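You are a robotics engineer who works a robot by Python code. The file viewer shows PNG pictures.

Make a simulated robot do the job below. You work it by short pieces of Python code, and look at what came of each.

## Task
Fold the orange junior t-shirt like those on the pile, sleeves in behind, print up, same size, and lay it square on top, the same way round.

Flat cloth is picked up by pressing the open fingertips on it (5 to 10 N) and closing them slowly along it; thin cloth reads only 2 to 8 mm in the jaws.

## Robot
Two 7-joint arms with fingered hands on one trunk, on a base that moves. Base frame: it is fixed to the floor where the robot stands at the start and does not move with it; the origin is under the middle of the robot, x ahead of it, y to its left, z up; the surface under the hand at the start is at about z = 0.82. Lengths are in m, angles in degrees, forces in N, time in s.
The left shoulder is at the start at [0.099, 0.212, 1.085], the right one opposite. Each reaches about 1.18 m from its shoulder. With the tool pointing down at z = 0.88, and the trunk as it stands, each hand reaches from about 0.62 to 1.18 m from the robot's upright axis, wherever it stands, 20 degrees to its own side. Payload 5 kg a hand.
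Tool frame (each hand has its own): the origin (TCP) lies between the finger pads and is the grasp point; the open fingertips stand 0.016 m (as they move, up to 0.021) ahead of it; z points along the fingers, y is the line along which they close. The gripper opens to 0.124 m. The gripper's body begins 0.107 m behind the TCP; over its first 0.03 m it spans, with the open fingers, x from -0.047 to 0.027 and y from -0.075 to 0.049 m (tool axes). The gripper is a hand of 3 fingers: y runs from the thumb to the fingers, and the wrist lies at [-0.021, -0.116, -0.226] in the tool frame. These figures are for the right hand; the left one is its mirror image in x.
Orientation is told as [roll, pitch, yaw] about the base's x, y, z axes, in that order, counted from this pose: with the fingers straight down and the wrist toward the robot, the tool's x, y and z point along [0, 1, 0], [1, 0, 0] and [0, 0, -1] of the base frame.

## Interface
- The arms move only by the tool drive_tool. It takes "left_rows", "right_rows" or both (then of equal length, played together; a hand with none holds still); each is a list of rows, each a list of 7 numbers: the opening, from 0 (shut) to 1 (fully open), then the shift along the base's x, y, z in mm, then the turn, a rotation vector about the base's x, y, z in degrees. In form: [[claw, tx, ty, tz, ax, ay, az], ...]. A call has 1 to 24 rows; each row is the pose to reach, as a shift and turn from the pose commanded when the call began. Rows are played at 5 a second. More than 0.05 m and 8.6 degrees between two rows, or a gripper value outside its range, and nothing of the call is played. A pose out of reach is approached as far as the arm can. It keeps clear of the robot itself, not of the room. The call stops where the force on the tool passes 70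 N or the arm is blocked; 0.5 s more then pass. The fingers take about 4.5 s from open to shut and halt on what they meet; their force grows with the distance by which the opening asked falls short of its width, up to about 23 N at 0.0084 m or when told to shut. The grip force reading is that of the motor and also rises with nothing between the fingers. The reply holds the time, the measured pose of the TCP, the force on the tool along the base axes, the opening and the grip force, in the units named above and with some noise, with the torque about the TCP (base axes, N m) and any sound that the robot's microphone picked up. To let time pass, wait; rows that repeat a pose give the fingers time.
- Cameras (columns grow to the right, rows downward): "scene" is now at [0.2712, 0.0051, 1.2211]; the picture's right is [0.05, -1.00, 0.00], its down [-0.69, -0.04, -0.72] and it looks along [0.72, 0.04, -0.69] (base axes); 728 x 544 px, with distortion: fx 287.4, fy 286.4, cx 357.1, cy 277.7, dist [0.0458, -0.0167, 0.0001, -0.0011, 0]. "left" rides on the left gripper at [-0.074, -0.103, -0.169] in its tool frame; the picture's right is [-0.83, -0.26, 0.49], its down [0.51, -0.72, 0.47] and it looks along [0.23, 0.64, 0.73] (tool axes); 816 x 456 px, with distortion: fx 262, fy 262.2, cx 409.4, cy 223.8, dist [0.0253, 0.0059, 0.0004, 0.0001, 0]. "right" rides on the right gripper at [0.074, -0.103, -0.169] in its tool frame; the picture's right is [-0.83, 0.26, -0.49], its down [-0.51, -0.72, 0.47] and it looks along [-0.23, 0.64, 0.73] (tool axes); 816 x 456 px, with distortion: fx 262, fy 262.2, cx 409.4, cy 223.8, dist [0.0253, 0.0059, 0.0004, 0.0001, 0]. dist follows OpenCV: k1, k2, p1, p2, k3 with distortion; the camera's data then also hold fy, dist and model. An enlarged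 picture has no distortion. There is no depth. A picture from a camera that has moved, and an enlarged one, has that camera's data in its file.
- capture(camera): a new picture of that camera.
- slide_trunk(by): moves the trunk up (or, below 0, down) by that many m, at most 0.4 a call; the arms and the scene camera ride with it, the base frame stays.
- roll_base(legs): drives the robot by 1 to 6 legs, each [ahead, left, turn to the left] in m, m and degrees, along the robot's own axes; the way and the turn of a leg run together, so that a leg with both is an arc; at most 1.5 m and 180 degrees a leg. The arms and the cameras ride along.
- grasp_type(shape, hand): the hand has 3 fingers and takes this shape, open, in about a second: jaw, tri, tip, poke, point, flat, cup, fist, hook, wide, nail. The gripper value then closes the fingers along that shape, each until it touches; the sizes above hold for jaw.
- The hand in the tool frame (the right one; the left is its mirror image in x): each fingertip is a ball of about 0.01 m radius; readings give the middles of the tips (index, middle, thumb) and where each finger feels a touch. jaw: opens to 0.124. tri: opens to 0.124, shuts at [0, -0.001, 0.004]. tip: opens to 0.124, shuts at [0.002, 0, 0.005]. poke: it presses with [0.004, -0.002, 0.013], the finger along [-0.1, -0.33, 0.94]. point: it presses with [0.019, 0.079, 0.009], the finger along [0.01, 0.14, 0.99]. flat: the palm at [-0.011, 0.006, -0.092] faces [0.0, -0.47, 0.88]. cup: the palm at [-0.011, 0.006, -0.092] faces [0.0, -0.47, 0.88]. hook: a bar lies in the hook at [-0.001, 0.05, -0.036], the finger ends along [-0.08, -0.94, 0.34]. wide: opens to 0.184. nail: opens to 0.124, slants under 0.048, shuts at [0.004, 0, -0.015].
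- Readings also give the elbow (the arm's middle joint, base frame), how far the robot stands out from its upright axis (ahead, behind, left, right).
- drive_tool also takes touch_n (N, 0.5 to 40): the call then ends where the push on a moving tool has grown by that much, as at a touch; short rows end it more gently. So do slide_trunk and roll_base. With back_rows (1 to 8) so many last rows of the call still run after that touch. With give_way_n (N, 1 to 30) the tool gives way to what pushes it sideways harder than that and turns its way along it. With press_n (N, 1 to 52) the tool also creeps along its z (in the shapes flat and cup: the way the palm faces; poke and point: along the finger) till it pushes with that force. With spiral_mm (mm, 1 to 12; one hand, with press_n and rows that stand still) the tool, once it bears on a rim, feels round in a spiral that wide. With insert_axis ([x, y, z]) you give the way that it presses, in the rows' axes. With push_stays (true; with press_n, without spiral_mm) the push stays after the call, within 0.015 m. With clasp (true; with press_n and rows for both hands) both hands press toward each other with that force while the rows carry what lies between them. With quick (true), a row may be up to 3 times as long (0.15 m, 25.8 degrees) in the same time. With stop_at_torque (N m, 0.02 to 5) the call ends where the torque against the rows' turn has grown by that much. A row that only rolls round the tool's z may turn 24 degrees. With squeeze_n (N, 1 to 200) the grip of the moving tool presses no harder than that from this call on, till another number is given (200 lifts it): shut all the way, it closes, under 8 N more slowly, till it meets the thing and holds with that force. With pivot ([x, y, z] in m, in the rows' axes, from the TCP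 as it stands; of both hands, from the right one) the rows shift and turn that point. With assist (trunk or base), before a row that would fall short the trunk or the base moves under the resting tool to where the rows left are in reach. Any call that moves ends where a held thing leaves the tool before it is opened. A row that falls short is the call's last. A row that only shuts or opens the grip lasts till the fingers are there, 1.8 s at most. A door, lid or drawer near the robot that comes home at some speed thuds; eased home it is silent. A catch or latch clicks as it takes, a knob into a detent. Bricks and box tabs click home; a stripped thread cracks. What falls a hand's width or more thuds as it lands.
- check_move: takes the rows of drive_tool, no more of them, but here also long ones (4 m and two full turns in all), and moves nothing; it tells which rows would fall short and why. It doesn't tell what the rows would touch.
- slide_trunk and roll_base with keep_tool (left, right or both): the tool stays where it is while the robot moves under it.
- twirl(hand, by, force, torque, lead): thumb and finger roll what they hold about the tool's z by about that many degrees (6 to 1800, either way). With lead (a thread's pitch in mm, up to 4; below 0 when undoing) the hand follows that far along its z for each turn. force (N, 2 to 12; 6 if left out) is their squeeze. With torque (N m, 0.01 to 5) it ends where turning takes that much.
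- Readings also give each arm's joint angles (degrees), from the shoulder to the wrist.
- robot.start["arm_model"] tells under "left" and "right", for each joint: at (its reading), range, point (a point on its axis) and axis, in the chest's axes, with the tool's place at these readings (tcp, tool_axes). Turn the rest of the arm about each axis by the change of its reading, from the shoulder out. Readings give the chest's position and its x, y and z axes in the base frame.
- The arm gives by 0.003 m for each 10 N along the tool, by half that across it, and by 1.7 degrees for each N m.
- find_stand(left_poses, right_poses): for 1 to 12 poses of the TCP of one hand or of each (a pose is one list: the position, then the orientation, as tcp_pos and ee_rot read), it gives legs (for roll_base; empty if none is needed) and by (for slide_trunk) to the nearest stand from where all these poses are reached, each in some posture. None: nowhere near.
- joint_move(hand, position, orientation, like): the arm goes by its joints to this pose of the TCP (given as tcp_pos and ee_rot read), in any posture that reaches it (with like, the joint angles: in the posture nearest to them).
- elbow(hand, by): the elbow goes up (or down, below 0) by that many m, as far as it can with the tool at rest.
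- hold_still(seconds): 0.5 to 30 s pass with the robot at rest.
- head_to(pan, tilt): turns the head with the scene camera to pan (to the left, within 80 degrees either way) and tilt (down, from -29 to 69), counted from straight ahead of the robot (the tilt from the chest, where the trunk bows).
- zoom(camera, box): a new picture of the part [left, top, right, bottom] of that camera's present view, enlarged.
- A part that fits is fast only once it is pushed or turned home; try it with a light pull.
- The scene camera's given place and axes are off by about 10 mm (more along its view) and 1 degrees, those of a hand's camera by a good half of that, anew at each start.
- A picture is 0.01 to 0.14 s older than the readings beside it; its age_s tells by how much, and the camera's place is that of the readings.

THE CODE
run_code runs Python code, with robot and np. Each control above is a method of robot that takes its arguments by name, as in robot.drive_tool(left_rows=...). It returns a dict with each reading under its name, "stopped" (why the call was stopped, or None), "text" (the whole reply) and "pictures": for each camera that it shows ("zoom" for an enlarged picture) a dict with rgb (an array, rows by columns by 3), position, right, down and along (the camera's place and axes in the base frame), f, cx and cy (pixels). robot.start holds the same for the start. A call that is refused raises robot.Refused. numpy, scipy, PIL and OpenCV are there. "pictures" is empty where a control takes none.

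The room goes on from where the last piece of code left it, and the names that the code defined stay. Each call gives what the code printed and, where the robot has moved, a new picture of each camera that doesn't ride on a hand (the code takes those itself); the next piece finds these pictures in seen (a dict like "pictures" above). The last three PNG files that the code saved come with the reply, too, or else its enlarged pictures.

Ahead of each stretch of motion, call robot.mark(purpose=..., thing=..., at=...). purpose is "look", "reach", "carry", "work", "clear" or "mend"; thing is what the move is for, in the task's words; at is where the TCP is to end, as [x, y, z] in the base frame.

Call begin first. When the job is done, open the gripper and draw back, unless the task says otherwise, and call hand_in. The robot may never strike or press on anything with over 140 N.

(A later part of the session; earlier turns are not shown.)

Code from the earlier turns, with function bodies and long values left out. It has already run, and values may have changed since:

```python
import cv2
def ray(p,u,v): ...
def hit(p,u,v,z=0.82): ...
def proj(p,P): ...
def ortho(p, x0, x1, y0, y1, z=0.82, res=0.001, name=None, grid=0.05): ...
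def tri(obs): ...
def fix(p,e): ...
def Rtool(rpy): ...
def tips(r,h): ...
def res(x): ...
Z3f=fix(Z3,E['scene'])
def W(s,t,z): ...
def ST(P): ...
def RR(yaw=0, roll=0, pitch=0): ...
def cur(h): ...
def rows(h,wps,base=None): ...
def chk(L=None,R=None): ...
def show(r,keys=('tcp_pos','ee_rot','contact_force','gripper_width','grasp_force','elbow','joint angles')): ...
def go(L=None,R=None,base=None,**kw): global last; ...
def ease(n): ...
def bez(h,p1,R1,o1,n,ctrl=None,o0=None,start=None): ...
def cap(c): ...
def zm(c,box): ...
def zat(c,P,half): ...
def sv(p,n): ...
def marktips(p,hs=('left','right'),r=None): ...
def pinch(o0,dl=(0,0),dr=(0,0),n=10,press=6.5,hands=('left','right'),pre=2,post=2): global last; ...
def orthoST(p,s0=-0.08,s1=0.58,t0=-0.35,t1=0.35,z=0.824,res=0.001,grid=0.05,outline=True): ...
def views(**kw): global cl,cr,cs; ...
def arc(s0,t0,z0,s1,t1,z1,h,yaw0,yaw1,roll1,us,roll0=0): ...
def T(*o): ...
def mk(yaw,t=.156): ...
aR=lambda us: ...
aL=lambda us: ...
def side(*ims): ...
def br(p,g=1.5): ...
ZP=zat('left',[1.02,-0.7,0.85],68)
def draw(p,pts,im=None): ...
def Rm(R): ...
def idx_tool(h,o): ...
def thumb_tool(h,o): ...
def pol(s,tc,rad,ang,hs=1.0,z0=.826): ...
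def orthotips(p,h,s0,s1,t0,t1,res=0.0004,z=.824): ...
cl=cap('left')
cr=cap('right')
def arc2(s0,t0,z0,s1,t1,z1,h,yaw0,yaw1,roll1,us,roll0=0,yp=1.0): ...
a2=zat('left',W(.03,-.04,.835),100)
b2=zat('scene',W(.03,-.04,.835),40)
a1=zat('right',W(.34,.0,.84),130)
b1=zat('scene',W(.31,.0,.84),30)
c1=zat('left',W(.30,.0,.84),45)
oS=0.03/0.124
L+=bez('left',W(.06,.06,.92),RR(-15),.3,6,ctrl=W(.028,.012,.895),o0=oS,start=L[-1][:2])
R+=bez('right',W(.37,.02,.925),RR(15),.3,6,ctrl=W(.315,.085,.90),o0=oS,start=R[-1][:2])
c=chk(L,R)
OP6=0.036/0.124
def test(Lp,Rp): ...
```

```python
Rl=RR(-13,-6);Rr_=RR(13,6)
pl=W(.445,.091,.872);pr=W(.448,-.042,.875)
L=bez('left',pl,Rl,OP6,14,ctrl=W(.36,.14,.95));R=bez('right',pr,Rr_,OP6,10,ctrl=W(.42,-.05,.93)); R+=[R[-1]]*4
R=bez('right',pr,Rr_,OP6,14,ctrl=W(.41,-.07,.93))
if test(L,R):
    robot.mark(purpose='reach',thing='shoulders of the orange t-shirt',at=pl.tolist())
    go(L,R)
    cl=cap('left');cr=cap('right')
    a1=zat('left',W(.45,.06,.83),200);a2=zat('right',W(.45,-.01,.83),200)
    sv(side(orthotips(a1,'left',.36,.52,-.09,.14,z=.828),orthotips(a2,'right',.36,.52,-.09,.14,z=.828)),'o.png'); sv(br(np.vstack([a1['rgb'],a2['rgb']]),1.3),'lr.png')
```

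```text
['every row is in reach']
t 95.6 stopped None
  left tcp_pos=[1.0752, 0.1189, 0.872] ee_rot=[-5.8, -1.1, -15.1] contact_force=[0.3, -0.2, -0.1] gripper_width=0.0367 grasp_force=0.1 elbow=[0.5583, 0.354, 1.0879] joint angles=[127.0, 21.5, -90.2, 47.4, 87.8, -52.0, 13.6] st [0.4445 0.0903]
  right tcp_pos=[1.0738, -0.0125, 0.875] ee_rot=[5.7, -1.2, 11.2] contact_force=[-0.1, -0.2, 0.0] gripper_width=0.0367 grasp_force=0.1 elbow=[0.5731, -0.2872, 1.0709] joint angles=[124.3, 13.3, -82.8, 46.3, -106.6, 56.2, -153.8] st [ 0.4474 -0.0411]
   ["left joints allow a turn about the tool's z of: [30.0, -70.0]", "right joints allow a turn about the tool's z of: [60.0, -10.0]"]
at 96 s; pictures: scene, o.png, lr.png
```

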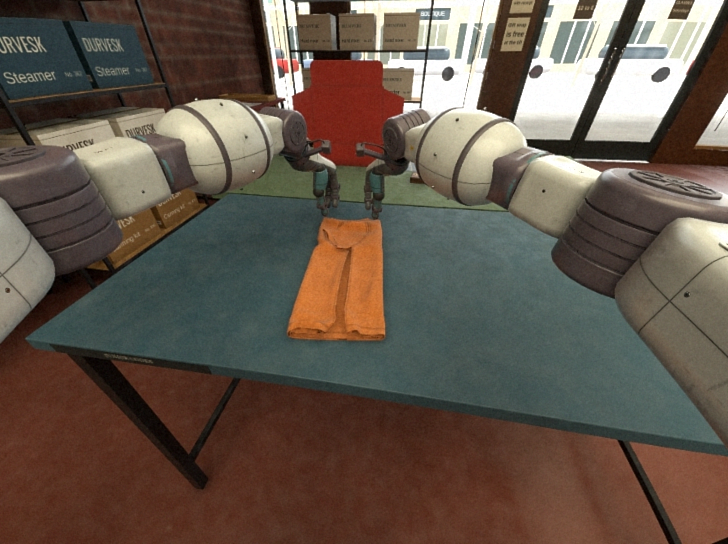

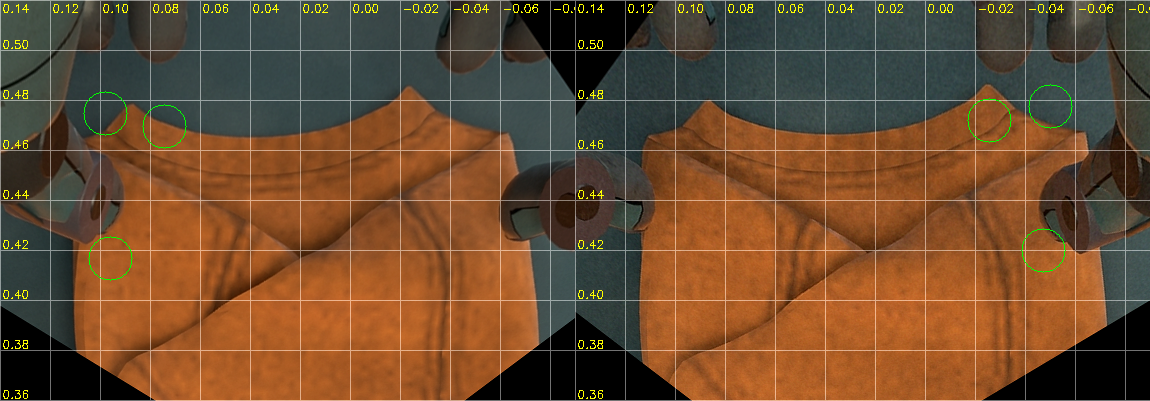

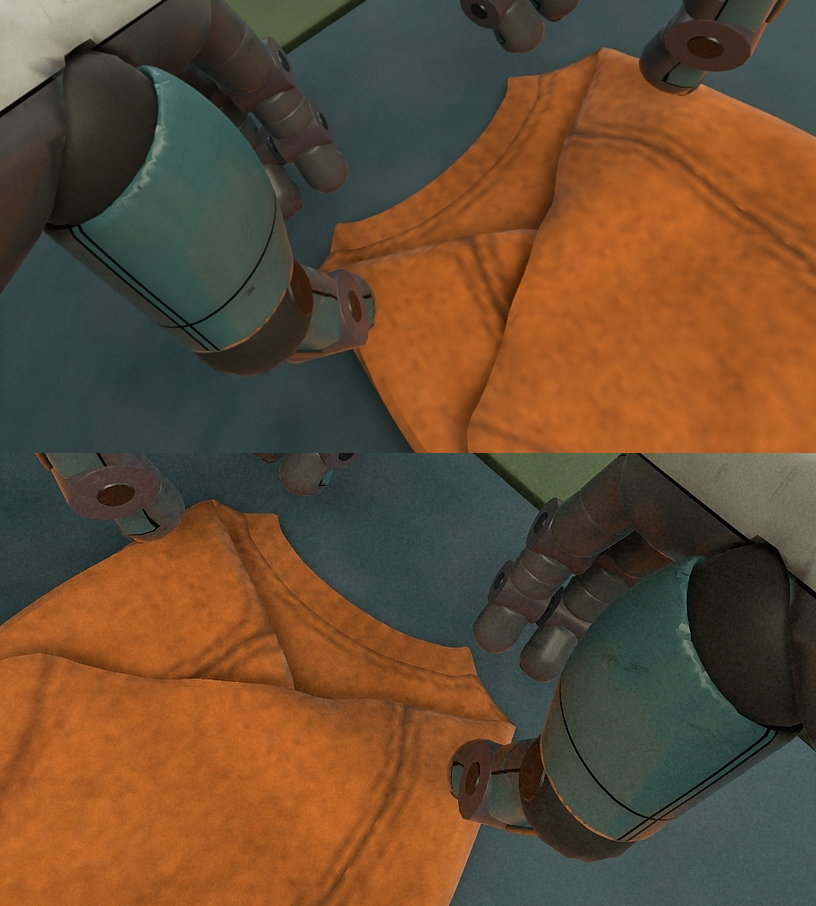

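```python
Rl=RR(-8,-2,2);Rr_=RR(10,2,2)
pl=W(.440,.093,.845);pr=W(.443,-.046,.848)
L=bez('left',pl,Rl,OP6,4,o0=OP6);R=bez('right',pr,Rr_,OP6,4,o0=OP6)
if test(L+[(W(.42,.096,.836),Rl,0)],R+[(W(.42,-.05,.84),Rr_,0)]):
    robot.mark(purpose='reach',thing='shoulders of the orange t-shirt',at=pl.tolist())
    go(L,R)
    last=robot.drive_tool(left_rows=[[OP6,0,0,0,0,0,0]]*5,right_rows=[[OP6,0,0,0,0,0,0]]*5,press_n=8); show(last); print(last['left_ft_torque'],last['right_ft_torque'],last['left_fingertips'],last['right_fingertips'])
    a1=zat('left',W(.45,.06,.83),200);a2=zat('right',W(.45,-.01,.83),200); sv(br(np.vstack([a1['rgb'],a2['rgb']]),1.3),'lr.png')
```

```text
['every row is in reach']
t 96.9 stopped None
  left tcp_pos=[1.0723, 0.1223, 0.8456] ee_rot=[-2.5, 1.3, -9.9] contact_force=[0.1, -0.2, 0.1] gripper_width=0.0367 grasp_force=0.0 elbow=[0.5613, 0.3439, 1.0909] joint angles=[127.5, 20.3, -95.1, 48.0, 83.5, -52.9, 22.2] st [0.4415 0.0936]
  right tcp_pos=[1.0693, -0.017, 0.8482] ee_rot=[2.6, 1.3, 8.1] contact_force=[0.2, -0.4, -0.2] gripper_width=0.0367 grasp_force=0.1 elbow=[0.575, -0.2761, 1.068] joint angles=[124.0, 11.9, -85.4, 45.2, -109.0, 58.3, -150.1] st [ 0.4431 -0.0458]
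   ["left joints allow a turn about the tool's z of: [40.0, -50.0]", "right joints allow a turn about the tool's z of: [40.0, -10.0]"]
t 98.4 stopped None
  left tcp_pos=[1.0703, 0.1214, 0.8342] ee_rot=[-2.4, 1.3, -10.0] contact_force=[0.6, 0.1, 6.8] gripper_width=0.0344 grasp_force=0.1 elbow=[0.561, 0.3431, 1.083] joint angles=[126.5, 20.2, -94.8, 47.9, 82.9, -52.3, 22.3] st [0.4396 0.0926]
  right tcp_pos=[1.0683, -0.0175, 0.8413] ee_rot=[2.7, 1.2, 8.2] contact_force=[0.4, -0.6, 6.7] gripper_width=0.0363 grasp_force=0.1 elbow=[0.575, -0.275, 1.063] joint angles=[123.4, 11.9, -85.5, 45.0, -109.2, 57.7, -150.2] st [ 0.4421 -0.0463]
   ["left joints allow a turn about the tool's z of: [40.0, -40.0]", "right joints allow a turn about the tool's z of: [40.0, -10.0]"]
[0.08, 0.24, 0.0] [0.05, 0.1, 0.07] [[-0.0094, 0.0276, 0.005], [0.0147, 0.0275, 0.0052], [-0.0001, -0.0286, 0.0039]] [[0.0082, 0.0282, 0.0048], [-0.0156, 0.0283, 0.0045], [0.0004, -0.0276, 0.0037]]
at 98 s; pictures: scene, lr.png
```

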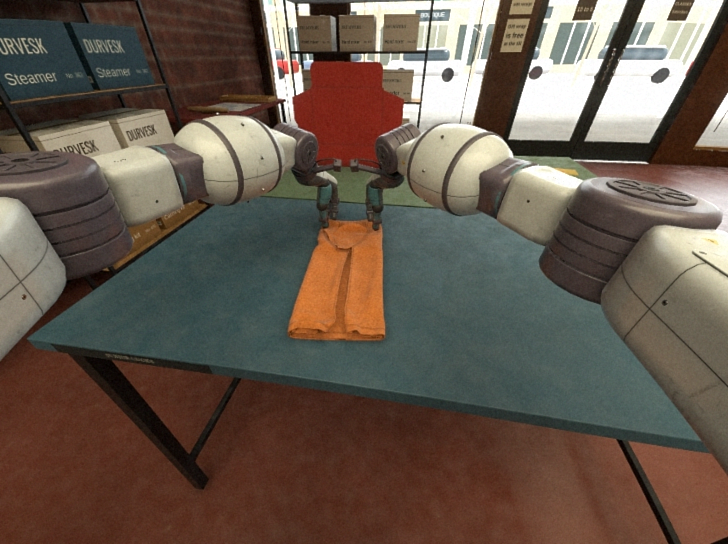

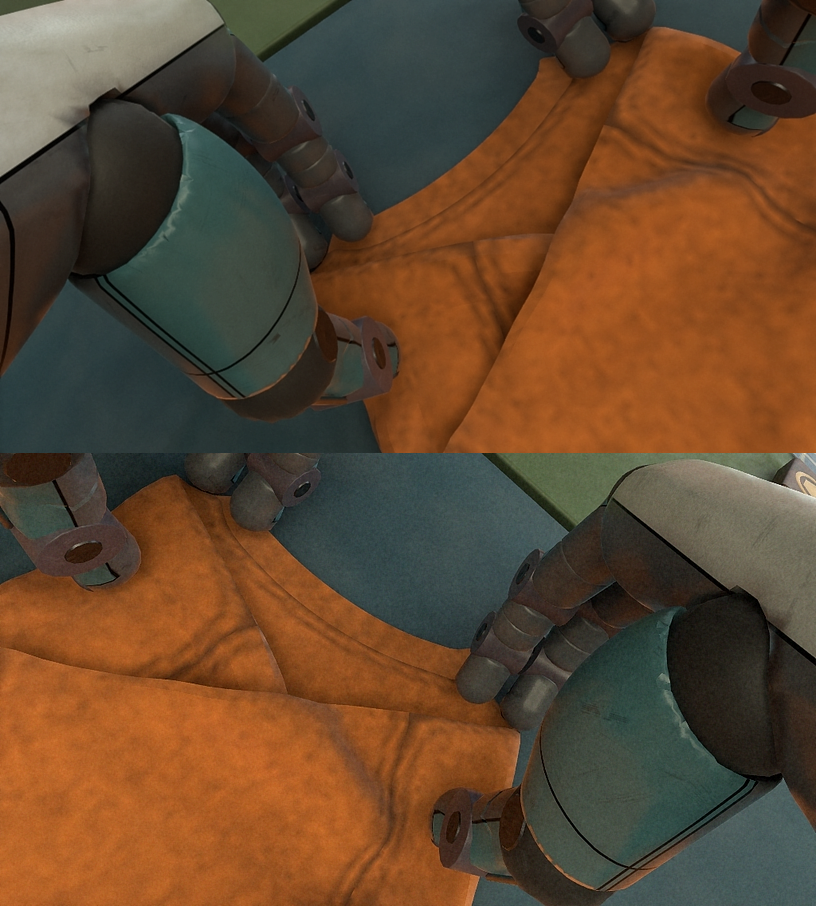

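```python
robot.mark(purpose='work',thing='pinch the shoulders of the orange t-shirt',at=W(.425,.095,.835).tolist())
us=[0,0]+list(np.arange(1,12)/11)+[1,1,1]
k={}
for h,Rk,dp in(('left',Rl,2.5),('right',Rr_,1.2)):
    d=-(Rm(Rk)@[0,1,0])*0.017
    k[h+'_rows']=[[float(OP6*(1-u)),float(d[0]*u*1000),float(d[1]*u*1000),0,0,dp*min(1,(i+1)/2),0] for i,u in enumerate(us)]
last=robot.drive_tool(**k,press_n=8.5); show(last); print(last['left_fingertips'],last['right_fingertips'])
a1=zat('left',W(.43,.06,.83),200);a2=zat('right',W(.43,-.01,.83),200); sv(br(np.vstack([a1['rgb'],a2['rgb']]),1.3),'lr.png')
zz=zat('scene',W(.2,.02,.83),110); sv(orthoST(zz,res=0.0007,t0=-.15,t1=.2,outline=False),'o.png')
```

```text
t 101.7 stopped None
  left tcp_pos=[1.0546, 0.1233, 0.8329] ee_rot=[-2.7, 3.2, -10.0] contact_force=[2.0, -2.0, 8.9] gripper_width=0.0069 grasp_force=22.6 elbow=[0.5571, 0.355, 1.0841] joint angles=[126.6, 21.7, -94.5, 50.8, 82.8, -54.4, 23.5] st [0.4238 0.094 ]
  right tcp_pos=[1.0522, -0.0183, 0.8401] ee_rot=[2.9, 2.2, 7.8] contact_force=[1.8, 1.0, 8.6] gripper_width=0.0103 grasp_force=23.2 elbow=[0.5721, -0.2931, 1.063] joint angles=[123.4, 14.0, -85.9, 49.6, -109.7, 59.2, -147.1] st [ 0.426  -0.0476]
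   ["left joints allow a turn about the tool's z of: [40.0, -50.0]", "right joints allow a turn about the tool's z of: [40.0, -10.0]"]
[[-0.0095, 0.0142, 0.0035], [0.0159, 0.0097, 0.0035], [-0.0015, -0.0048, 0.0014]] [[0.0082, 0.0127, 0.0036], [-0.0155, 0.0125, 0.0046], [0.0023, -0.0072, 0.0016]]
at 102 s; pictures: scene, lr.png, o.png
```

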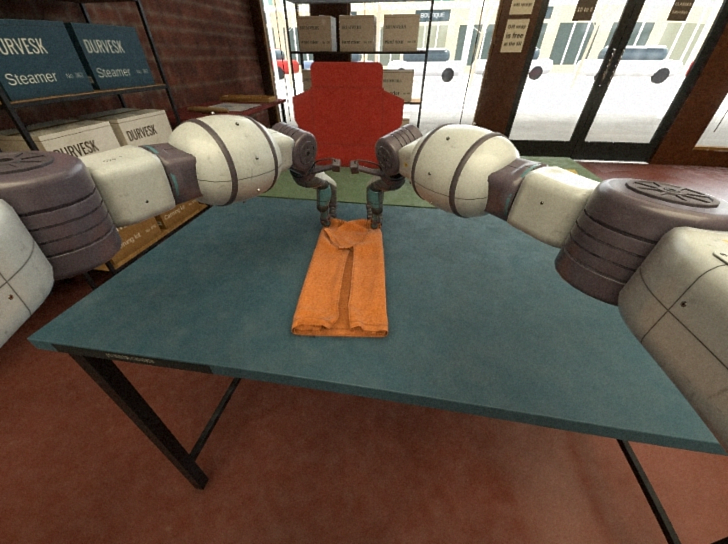

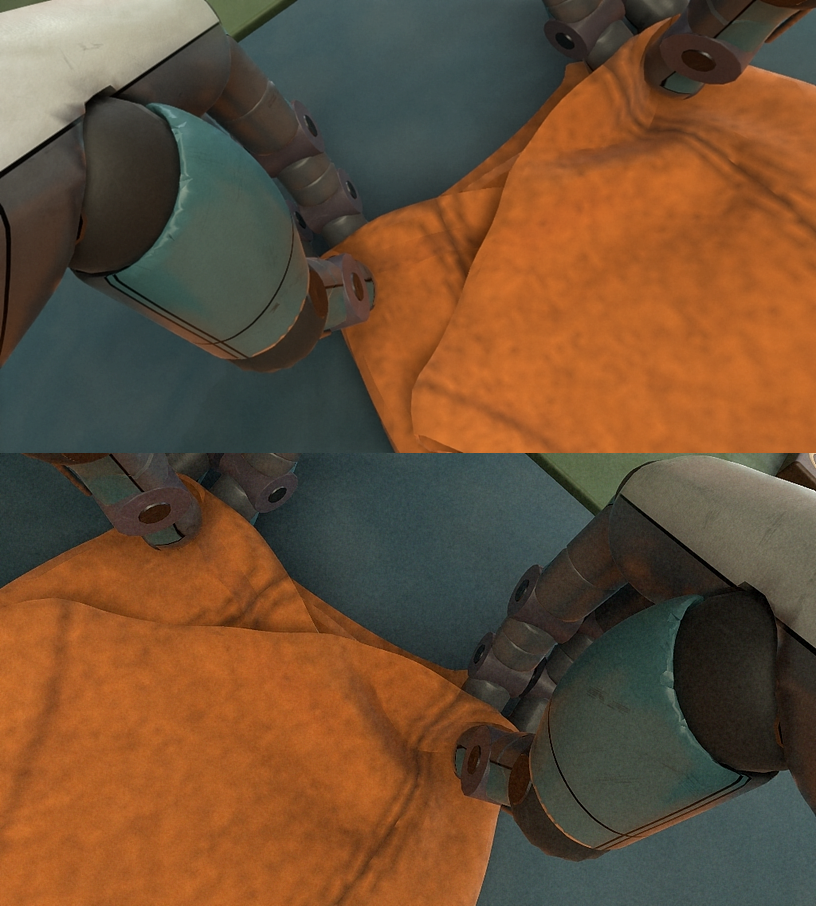

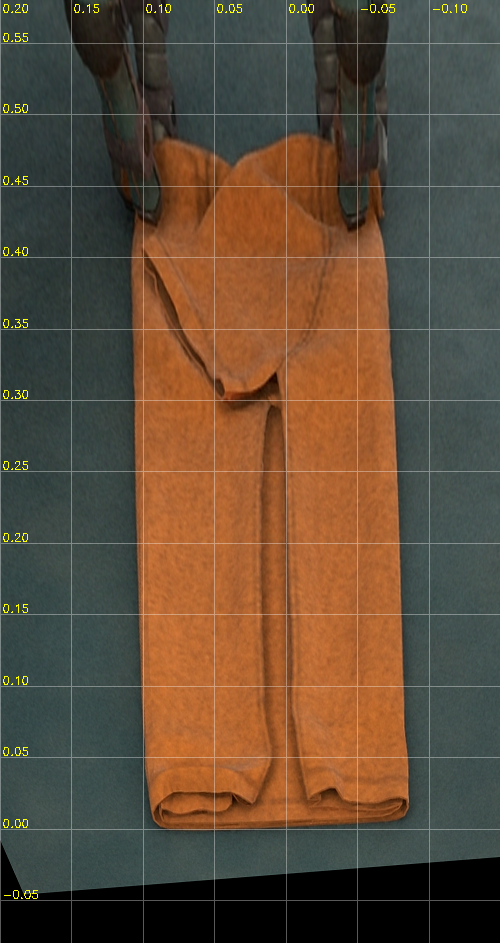

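```python
prof=[(.424,.008),(.419,.024),(.408,.044),(.392,.066),(.372,.088),(.349,.108),(.324,.126),(.297,.141),(.270,.151),(.244,.155),
      (.217,.150),(.190,.137),(.164,.120),(.139,.101),(.116,.083),(.096,.066),(.080,.053),(.068,.043),(.060,.037)]
def cross(prof):
    L=[];R=[]
    for s,h in prof:
        u=(.425-s)/.365; dt=-0.012*u
        L.append((W(s-.001,.094+dt+.001*u,.833+h),RR(-8-5*u,-2-5*u,4-22*u),0)); R.append((W(s+.001+.003*u,-.0476+dt-.001*u,.839+h),RR(10+3*u,2+5*u,3-21*u),0))
    return L,R
Lc,Rc=cross(prof)
if test(Lc,Rc):
    robot.mark(purpose='work',thing='fold the collar end onto the hem',at=Lc[-1][0].tolist())
    go(Lc[:10],Rc[:10])
    cl=cap('left');cr=cap('right');sv(br(np.vstack([cl['rgb'],cr['rgb']]),1.2),'lr.png')
    zz=zat('scene',W(.17,.02,.89),120); sv(zz,'s.png'); sv(orthoST(zz,res=0.0007,t0=-.15,t1=.2,s1=.35,outline=False),'o.png')
```

```text
['every row is in reach']
t 104.8 stopped None
  left tcp_pos=[0.8729, 0.1245, 0.9826] ee_rot=[-3.1, -6.9, -12.2] contact_force=[-0.1, -0.7, -0.3] gripper_width=0.0059 grasp_force=23.1 elbow=[0.455, 0.5243, 1.1599] joint angles=[139.1, 45.0, -94.2, 99.3, 69.6, -59.9, 50.4] st [0.2422 0.0892]
  right tcp_pos=[0.8721, -0.0194, 0.9881] ee_rot=[2.6, -7.8, 9.8] contact_force=[0.1, 0.4, -0.4] gripper_width=0.0101 grasp_force=23.1 elbow=[0.5122, -0.453, 1.1309] joint angles=[132.5, 34.5, -84.9, 98.0, -119.6, 70.1, -120.9] st [ 0.2461 -0.0546]
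   ["left joints allow a turn about the tool's z of: [190.0, -150.0]", "right joints allow a turn about the tool's z of: [320.0, -30.0]"]
at 105 s; pictures: scene, lr.png, s.png, o.png
```

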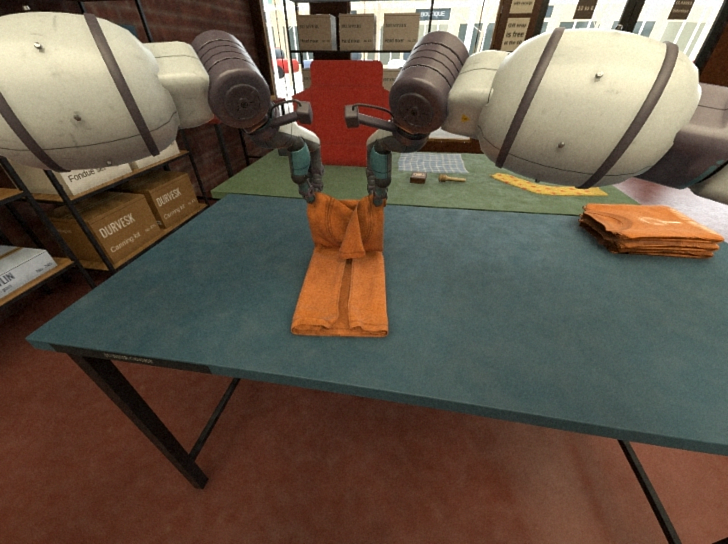

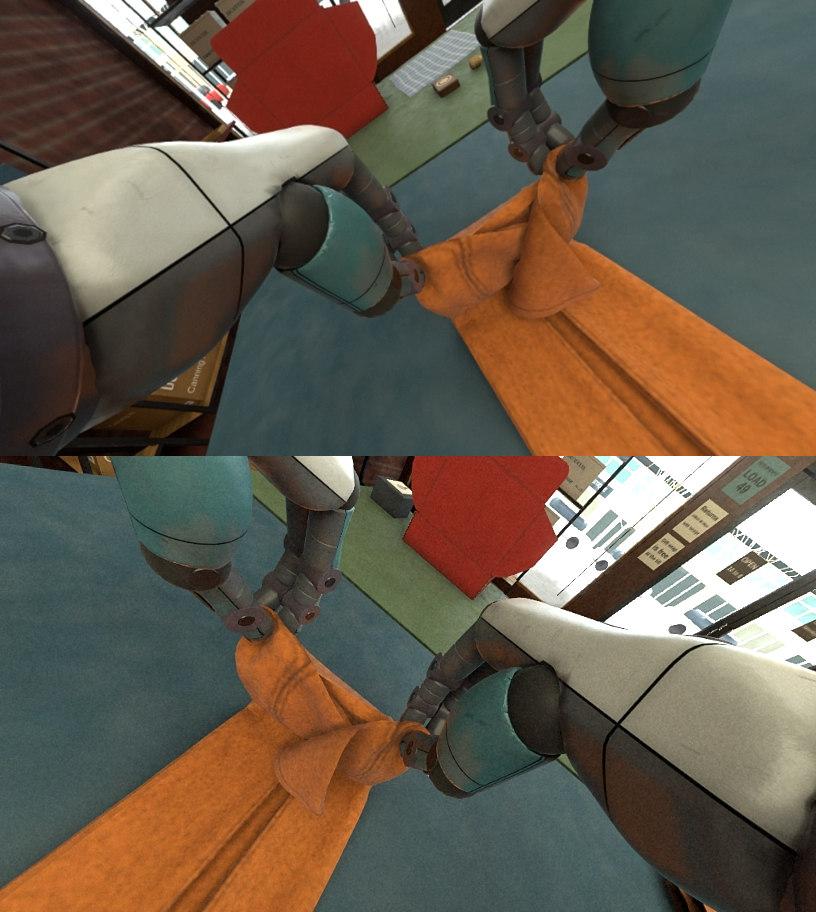

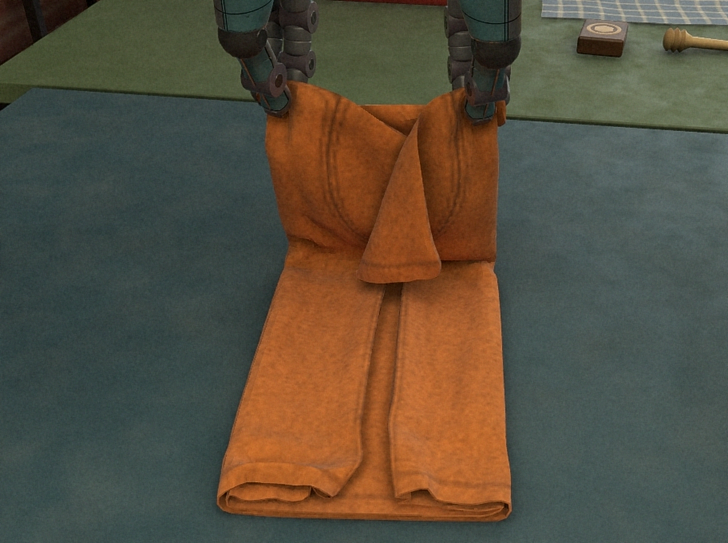

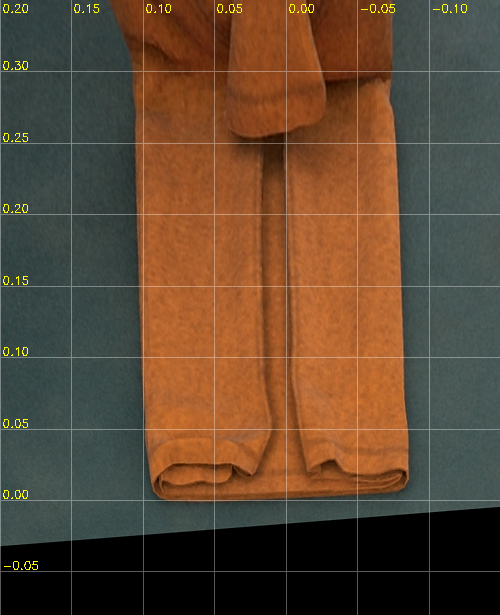

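```python
go(Lc[10:],Rc[10:])
cl=cap('left');cr=cap('right');sv(br(np.vstack([cl['rgb'],cr['rgb']]),1.2),'lr.png')
zz=zat('scene',W(.08,.02,.85),100); sv(zz,'s.png'); sv(np.hstack([orthoST(p,res=0.0007,t0=-.15,t1=.2,s1=.35,outline=False,z=.835) for p in (zz,cl,cr)]),'o.png')
```

```text
t 109.3 stopped None
  left tcp_pos=[0.6902, 0.1254, 0.8689] ee_rot=[-2.5, -19.0, -15.8] contact_force=[-0.1, -0.6, 0.1] gripper_width=0.0059 grasp_force=23.0 elbow=[0.36, 0.615, 1.085] joint angles=[128.0, 61.4, -97.9, 134.3, 33.2, -58.2, 76.0] st [0.0595 0.0842]
  right tcp_pos=[0.6908, -0.0192, 0.8742] ee_rot=[2.6, -18.8, 11.5] contact_force=[0.3, 0.2, -0.4] gripper_width=0.0101 grasp_force=23.2 elbow=[0.4611, -0.526, 1.057] joint angles=[122.4, 45.2, -90.7, 132.4, -149.2, 75.7, -96.0] st [ 0.0649 -0.0603]
   ["left joints allow a turn about the tool's z of: [40.0, -100.0]", "right joints allow a turn about the tool's z of: [300.0, -60.0]"]
at 110 s; pictures: scene, lr.png, s.png, o.png
```

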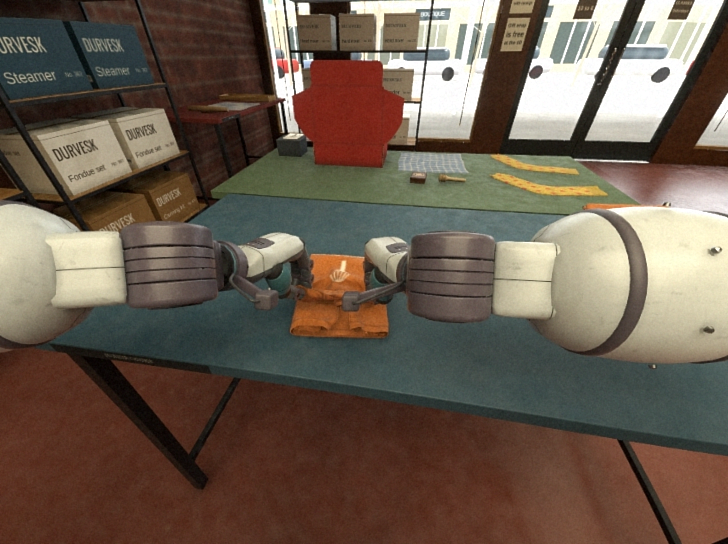

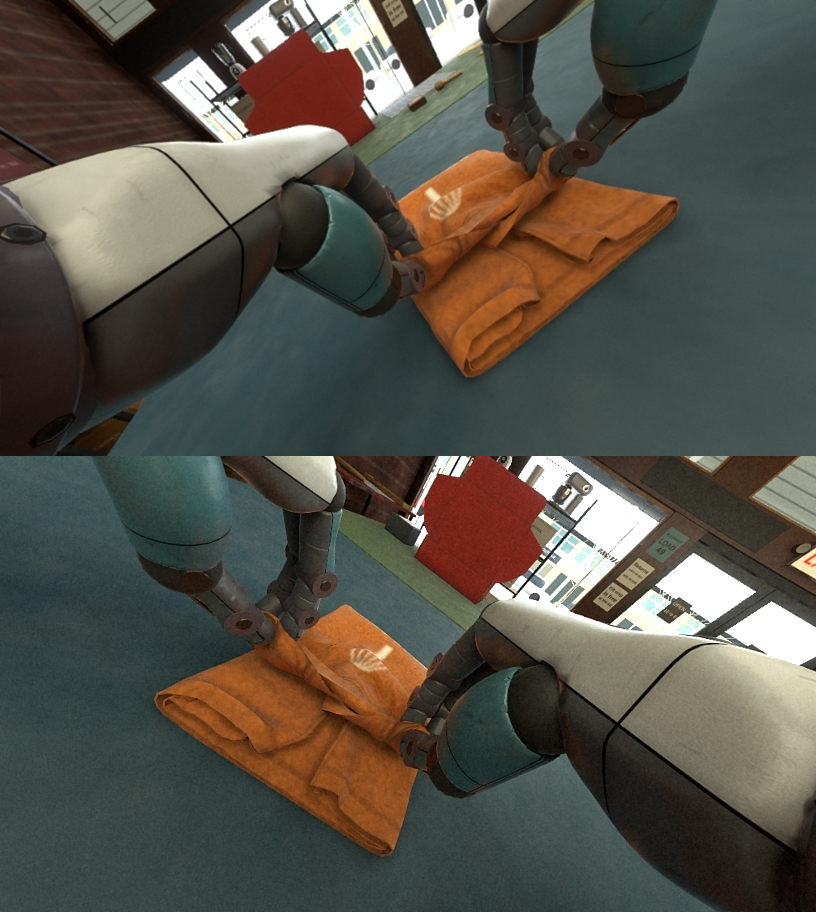

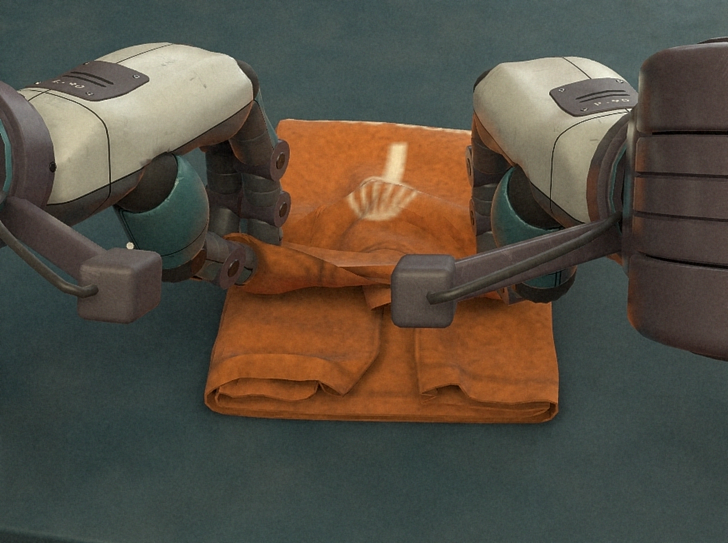

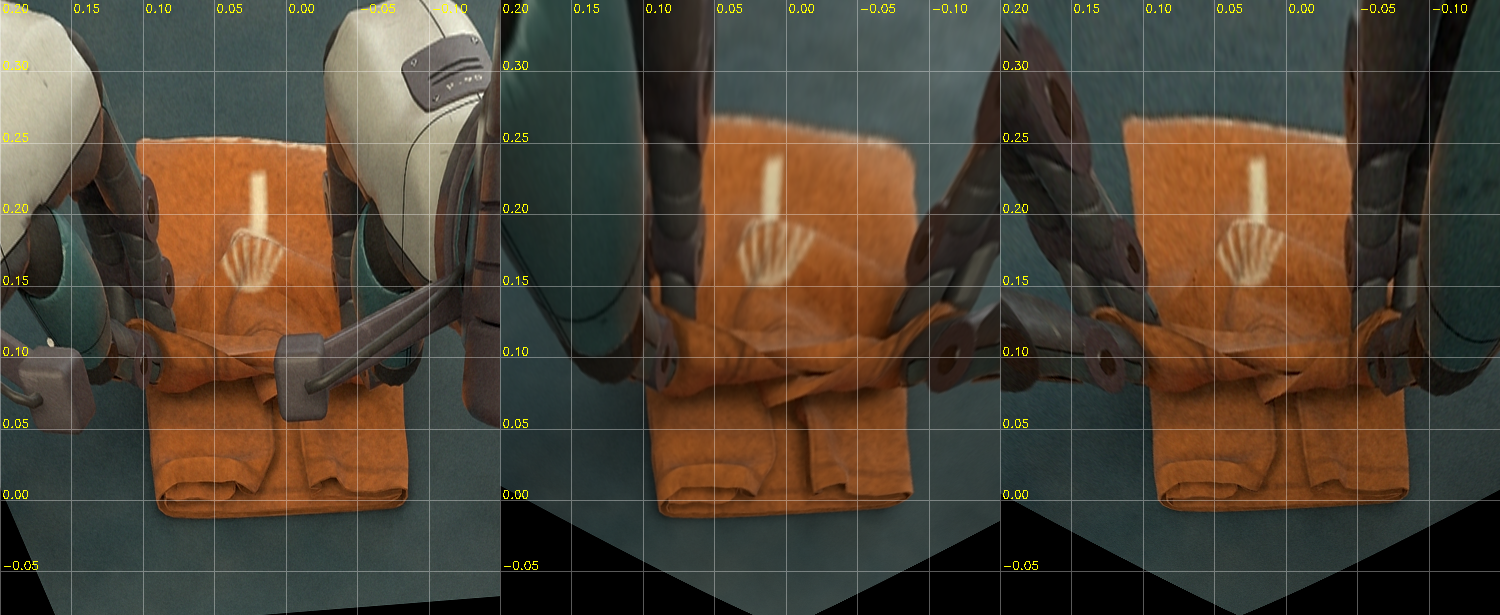

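```python
a1=zat('left',W(.17,.01,.85),80);a2=zat('right',W(.17,.03,.85),80);b1=zat('scene',W(.17,.02,.85),42)
sv(br(side(a1,a2),1.3),'a.png');sv(b1,'b.png')
```

```text
at 112 s; pictures: a.png, b.png
```

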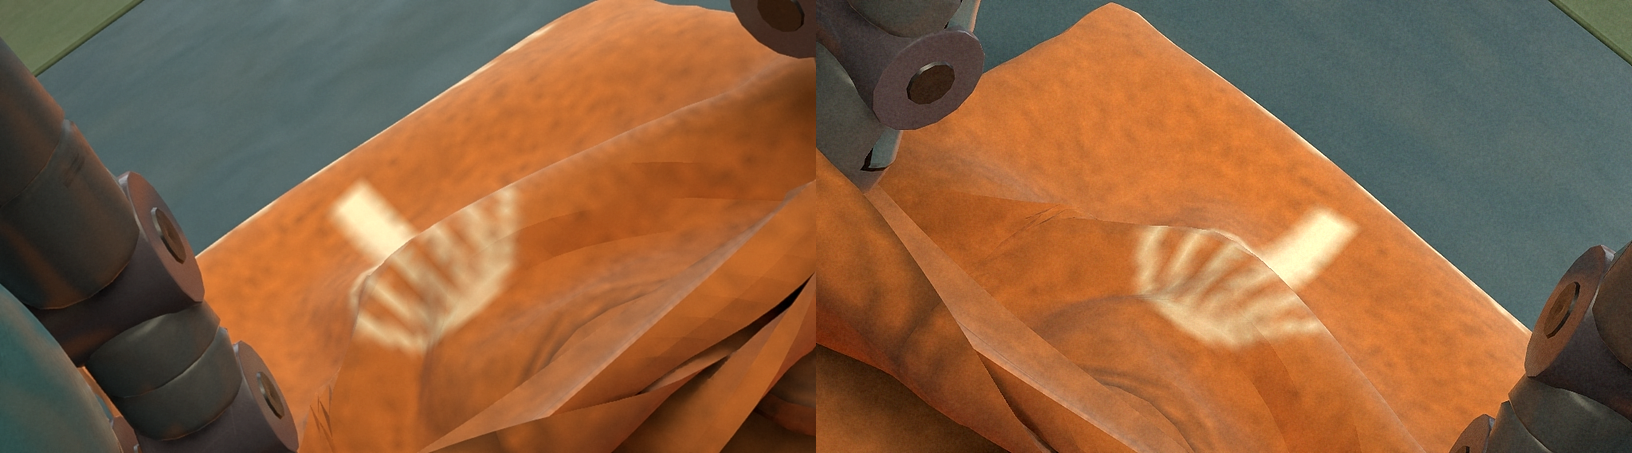

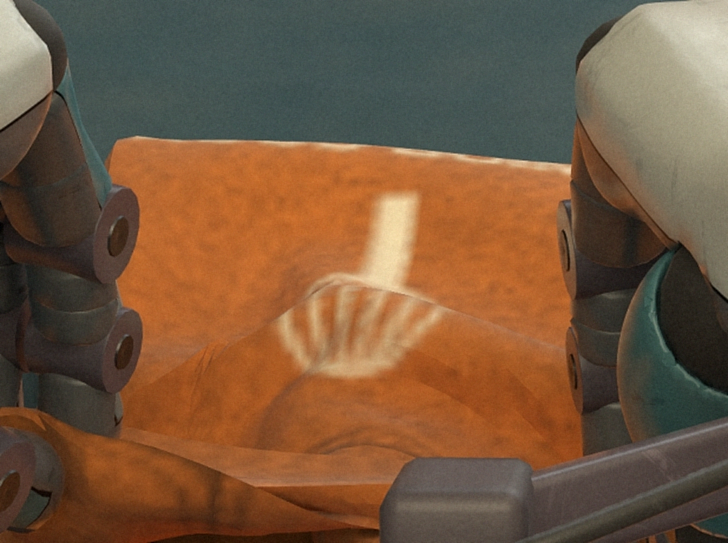

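```python
print('stem end',T((a1,345,194),(a2,1338-816,217),(b1,396,193)))
print('whisk top',T((a1,450,325),(a2,1225-816,338),(b1,352,376)))
print('lump',T((a1,375,265),(a2,1225-816,232),(b1,335,277)))
print('fold corner L',T((a2,1113-816,3),(b1,133,137)))
# pile print, for comparison
for n,(u,v) in dict(stem=(930,396),whisktop=(628,432),letters_in=(935,372),edge=(1000,335)).items(): print(n,hit(Z3f,u/2,v/2,0.882).round(4))
print(T((Z3f,628/2,432/2),(ZP,775/2,325/2)), tri([(Z3f,628/2,432/2),(ZP,775/2,325/2)]))
```

```text
stem end (array([0.1995, 0.015 , 0.8546]), [np.float64(0.0009), np.float64(0.0007), np.float64(0.0015)])
whisk top (array([0.1466, 0.0178, 0.838 ]), [np.float64(0.0006), np.float64(0.0053), np.float64(0.0047)])
lump (array([0.1513, 0.0254, 0.8603]), [np.float64(0.0015), np.float64(0.0003), np.float64(0.0017)])
fold corner L (array([0.2113, 0.0907, 0.8605]), [np.float64(0.0018), np.float64(0.0018)])
stem [ 0.9906 -0.7898  0.882 ]
whisktop [ 1.0173 -0.7034  0.882 ]
letters_in [ 1.0044 -0.8046  0.882 ]
edge [ 1.0169 -0.8419  0.882 ]
(array([ 0.4112, -0.7308,  0.8851]), [np.float64(0.0018), np.float64(0.0018)]) (array([ 1.01498627, -0.70066523,  0.88508924]), [np.float64(0.0018), np.float64(0.0018)])
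at 112 s; pictures: none, as the robot has not moved
```

```python
Rl=lambda p:RR(-13,-7,p);Rr_=lambda p:RR(13,7,p)
seq=[(.052,.0,-16,0),(.044,-.001,-14,0),(.038,-.002,-12,0),(.036,-.003,-11,0),(.035,-.003,-11,.1),(.035,-.002,-10,.17),(.035,.0,-9,.24),(.036,.006,-7,.27),(.039,.018,-4,.27),(.046,.034,0,.27),(.06,.048,3,.25),(.08,.056,6,.22),(.10,.058,8,.2)]
L=[(W(s,.083,.868+h),Rl(p),o) for s,h,p,o in seq];R=[(W(s+.007,-.061,.874+h),Rr_(p),o) for s,h,p,o in seq]
if test(L,R):
    robot.mark(purpose='work',thing='fold the collar end onto the hem',at=L[3][0].tolist())
    go(L,R)
    cl=cap('left');cr=cap('right');sv(br(np.vstack([cl['rgb'],cr['rgb']]),1.2),'lr.png')
    zz=zat('scene',W(.08,.02,.85),85); sv(zz,'s.png'); sv(np.hstack([orthoST(p,res=0.0007,t0=-.15,t1=.2,s1=.35,outline=False,z=.845) for p in (zz,cl,cr)]),'o.png')
```

```text
['every row is in reach']
t 115.3 stopped None
  left tcp_pos=[0.7314, 0.122, 0.9258] ee_rot=[-9.0, 6.2, -14.6] contact_force=[0.2, -0.2, -0.2] gripper_width=0.025 grasp_force=0.0 elbow=[0.4129, 0.569, 1.146] joint angles=[138.1, 52.5, -95.4, 114.0, 79.5, -64.4, 54.3] st [0.1008 0.0821]
  right tcp_pos=[0.7326, -0.0219, 0.9325] ee_rot=[8.7, 6.1, 11.5] contact_force=[-0.1, -0.5, -0.3] gripper_width=0.0267 grasp_force=0.0 elbow=[0.4831, -0.5, 1.1099] joint angles=[129.6, 41.1, -84.0, 112.5, -108.2, 74.9, -114.5] st [ 0.1067 -0.0617]
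   ["left joints allow a turn about the tool's z of: [200.0, -150.0]", "right joints allow a turn about the tool's z of: [310.0, -40.0]"]
at 115 s; pictures: scene, lr.png, s.png, o.png
```

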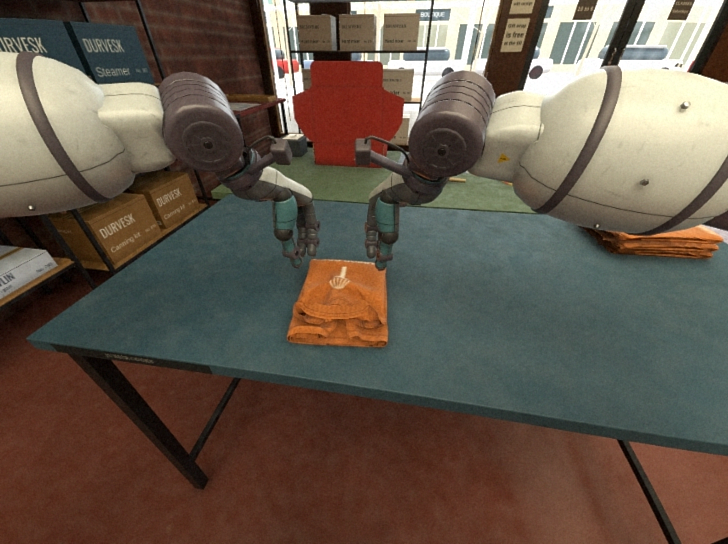

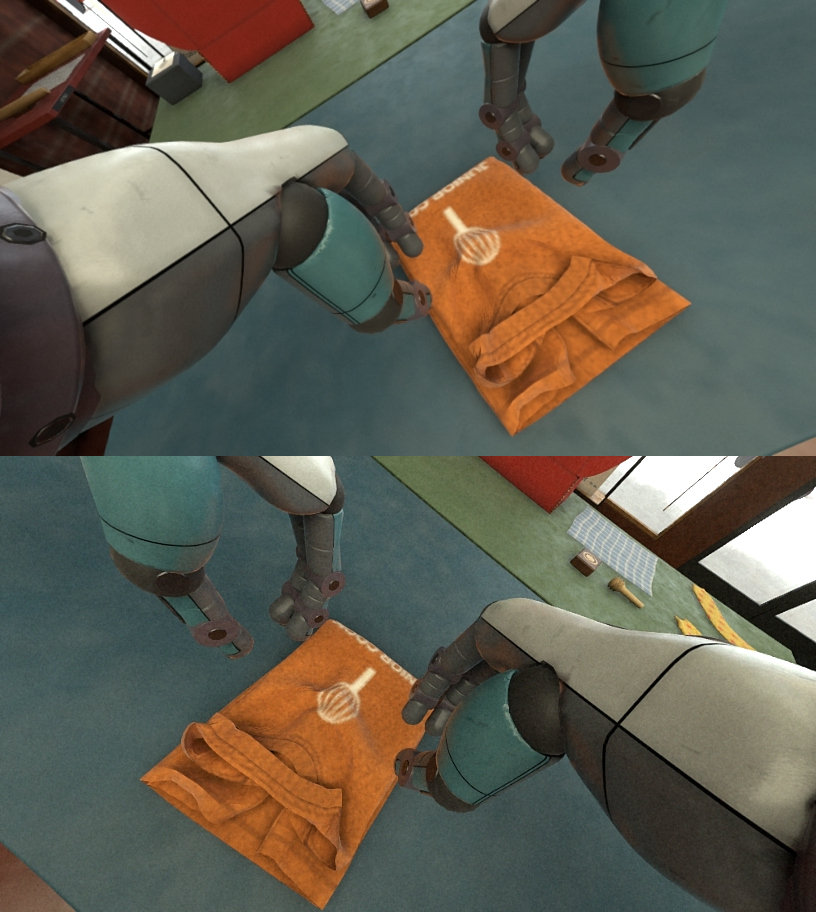

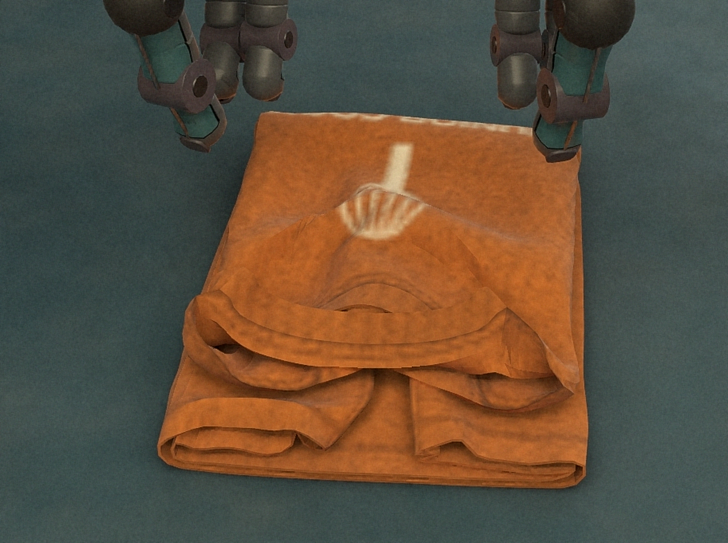

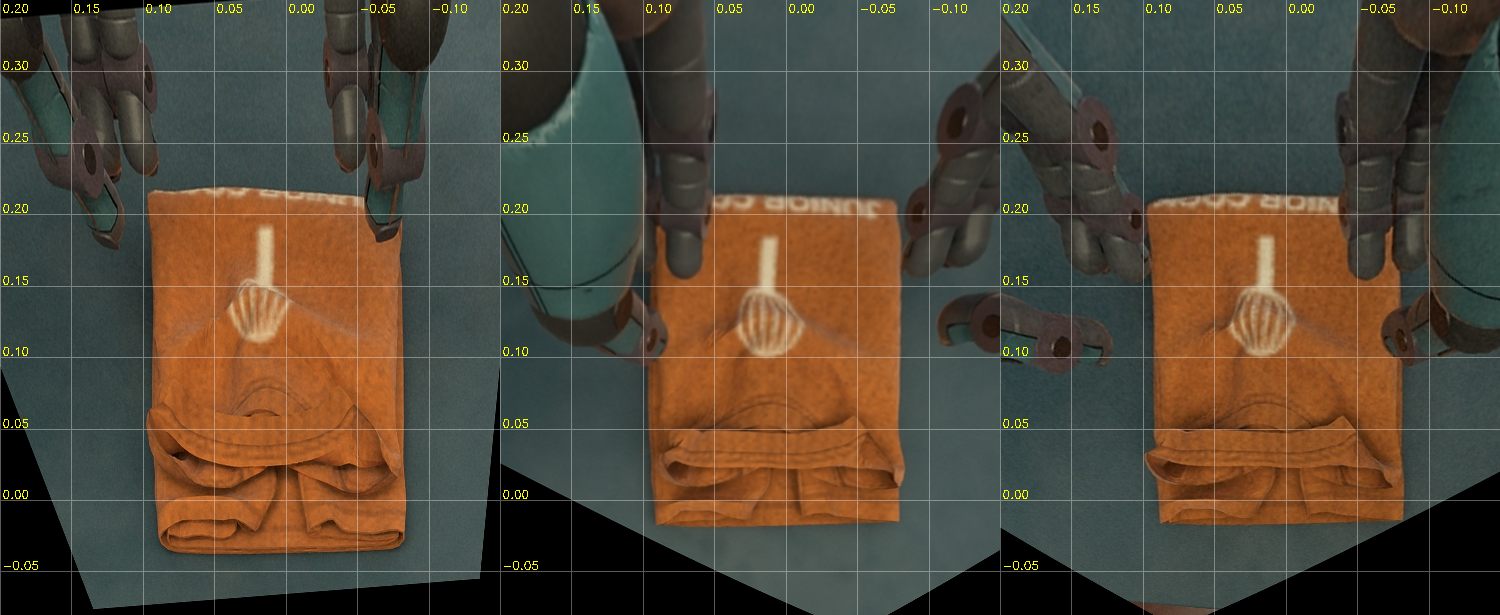

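```python
a1=zat('left',W(.04,.01,.85),150);a2=zat('right',W(.04,.01,.85),150)
sv(br(side(a1,a2),1.3),'a.png')
print('neck R',T((cl,574,257),(cr,342,789-456),(zz,487,287)))
print('corner R',T((cl,657,277),(cr,342,869-456),(zz,576,392)))
print('stem',T((cl,450,209),(cr,371,670-456),(zz,403,144)))
print('whisk top',T((cl,486,262),(cr,328,720-456),(zz,380,238)))
print('hemR',T((cl,691,304),(cr,322,909-456),(zz,585,476)),'hemL',T((cl,513,436),(cr,140,780-456),(zz,160,458)))
print('foldR',T((cl,494,157),(zz,578,140)),'foldL',T((cr,328,619-456),(zz,262,113)))
```

```text
neck R (array([ 0.0549, -0.0392,  0.8672]), [np.float64(0.0016), np.float64(0.0015), np.float64(0.0004)])
corner R (array([ 0.0114, -0.0781,  0.8501]), [np.float64(0.0019), np.float64(0.0013), np.float64(0.0009)])
stem (array([0.1724, 0.0114, 0.8589]), [np.float64(0.0011), np.float64(0.0014), np.float64(0.0006)])
whisk top (array([0.1015, 0.015 , 0.8508]), [np.float64(0.0037), np.float64(0.0033), np.float64(0.0019)])
hemR (array([-0.0159, -0.0841,  0.8317]), [np.float64(0.0011), np.float64(0.0009), np.float64(0.0007)]) hemL (array([-0.0187,  0.0924,  0.8298]), [np.float64(0.001), np.float64(0.0015), np.float64(0.0006)])
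foldR (array([ 0.2075, -0.0798,  0.841 ]), [np.float64(0.0002), np.float64(0.0002)]) foldL (array([0.1954, 0.091 , 0.8582]), [np.float64(0.0003), np.float64(0.0003)])
at 115 s; pictures: a.png
```

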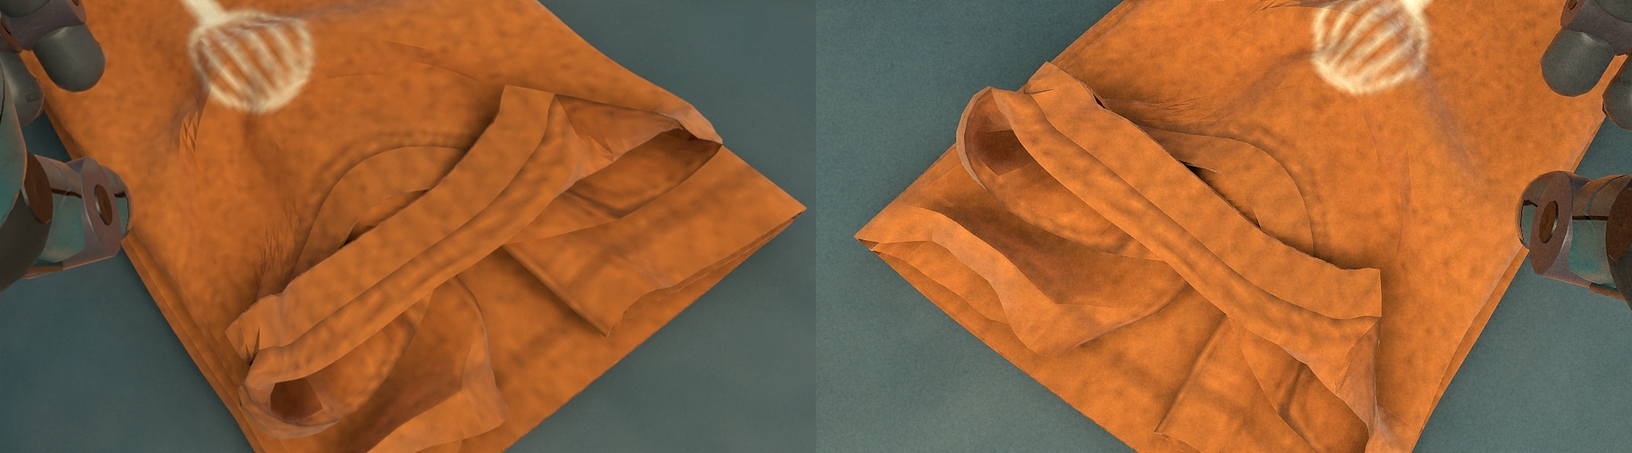

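```python
print('neck R',T((a1,505,85),(a2,1381-816,269)),'seam R',T((a1,555,95),(a2,1381-816,316)))
print('neck L',T((a1,225,333),(a2,1047-816,62)),'corner L',T((a1,241,388),(a2,988-816,88)))
print('front collar',T((a1,385,147),(a2,1240-816,140)),T((a1,430,188),(a2,1260-816,226)),T((a1,348,241),(a2,1182-816,162)))
print('whisk top',T((a1,272,108),(a2,1360-816,92)))
```

```text
neck R (array([ 0.0573, -0.0402,  0.8632]), [np.float64(0.0003), np.float64(0.0003)]) seam R (array([ 0.0465, -0.0489,  0.8623]), [np.float64(0.0004), np.float64(0.0004)])
neck L (array([0.046 , 0.0796, 0.8712]), [np.float64(0.0007), np.float64(0.0007)]) corner L (array([0.0315, 0.0845, 0.8717]), [np.float64(0.0005), np.float64(0.0005)])
front collar (array([0.0546, 0.0125, 0.9069]), [np.float64(0.0007), np.float64(0.0007)]) (array([ 4.700e-02, -7.000e-04,  8.562e-01]), [np.float64(0.0005), np.float64(0.0005)]) (array([0.048 , 0.0312, 0.8596]), [np.float64(0.0004), np.float64(0.0004)])
whisk top (array([0.1208, 0.0119, 0.7942]), [np.float64(0.001), np.float64(0.001)])
at 115 s; pictures: none, as the robot has not moved
```

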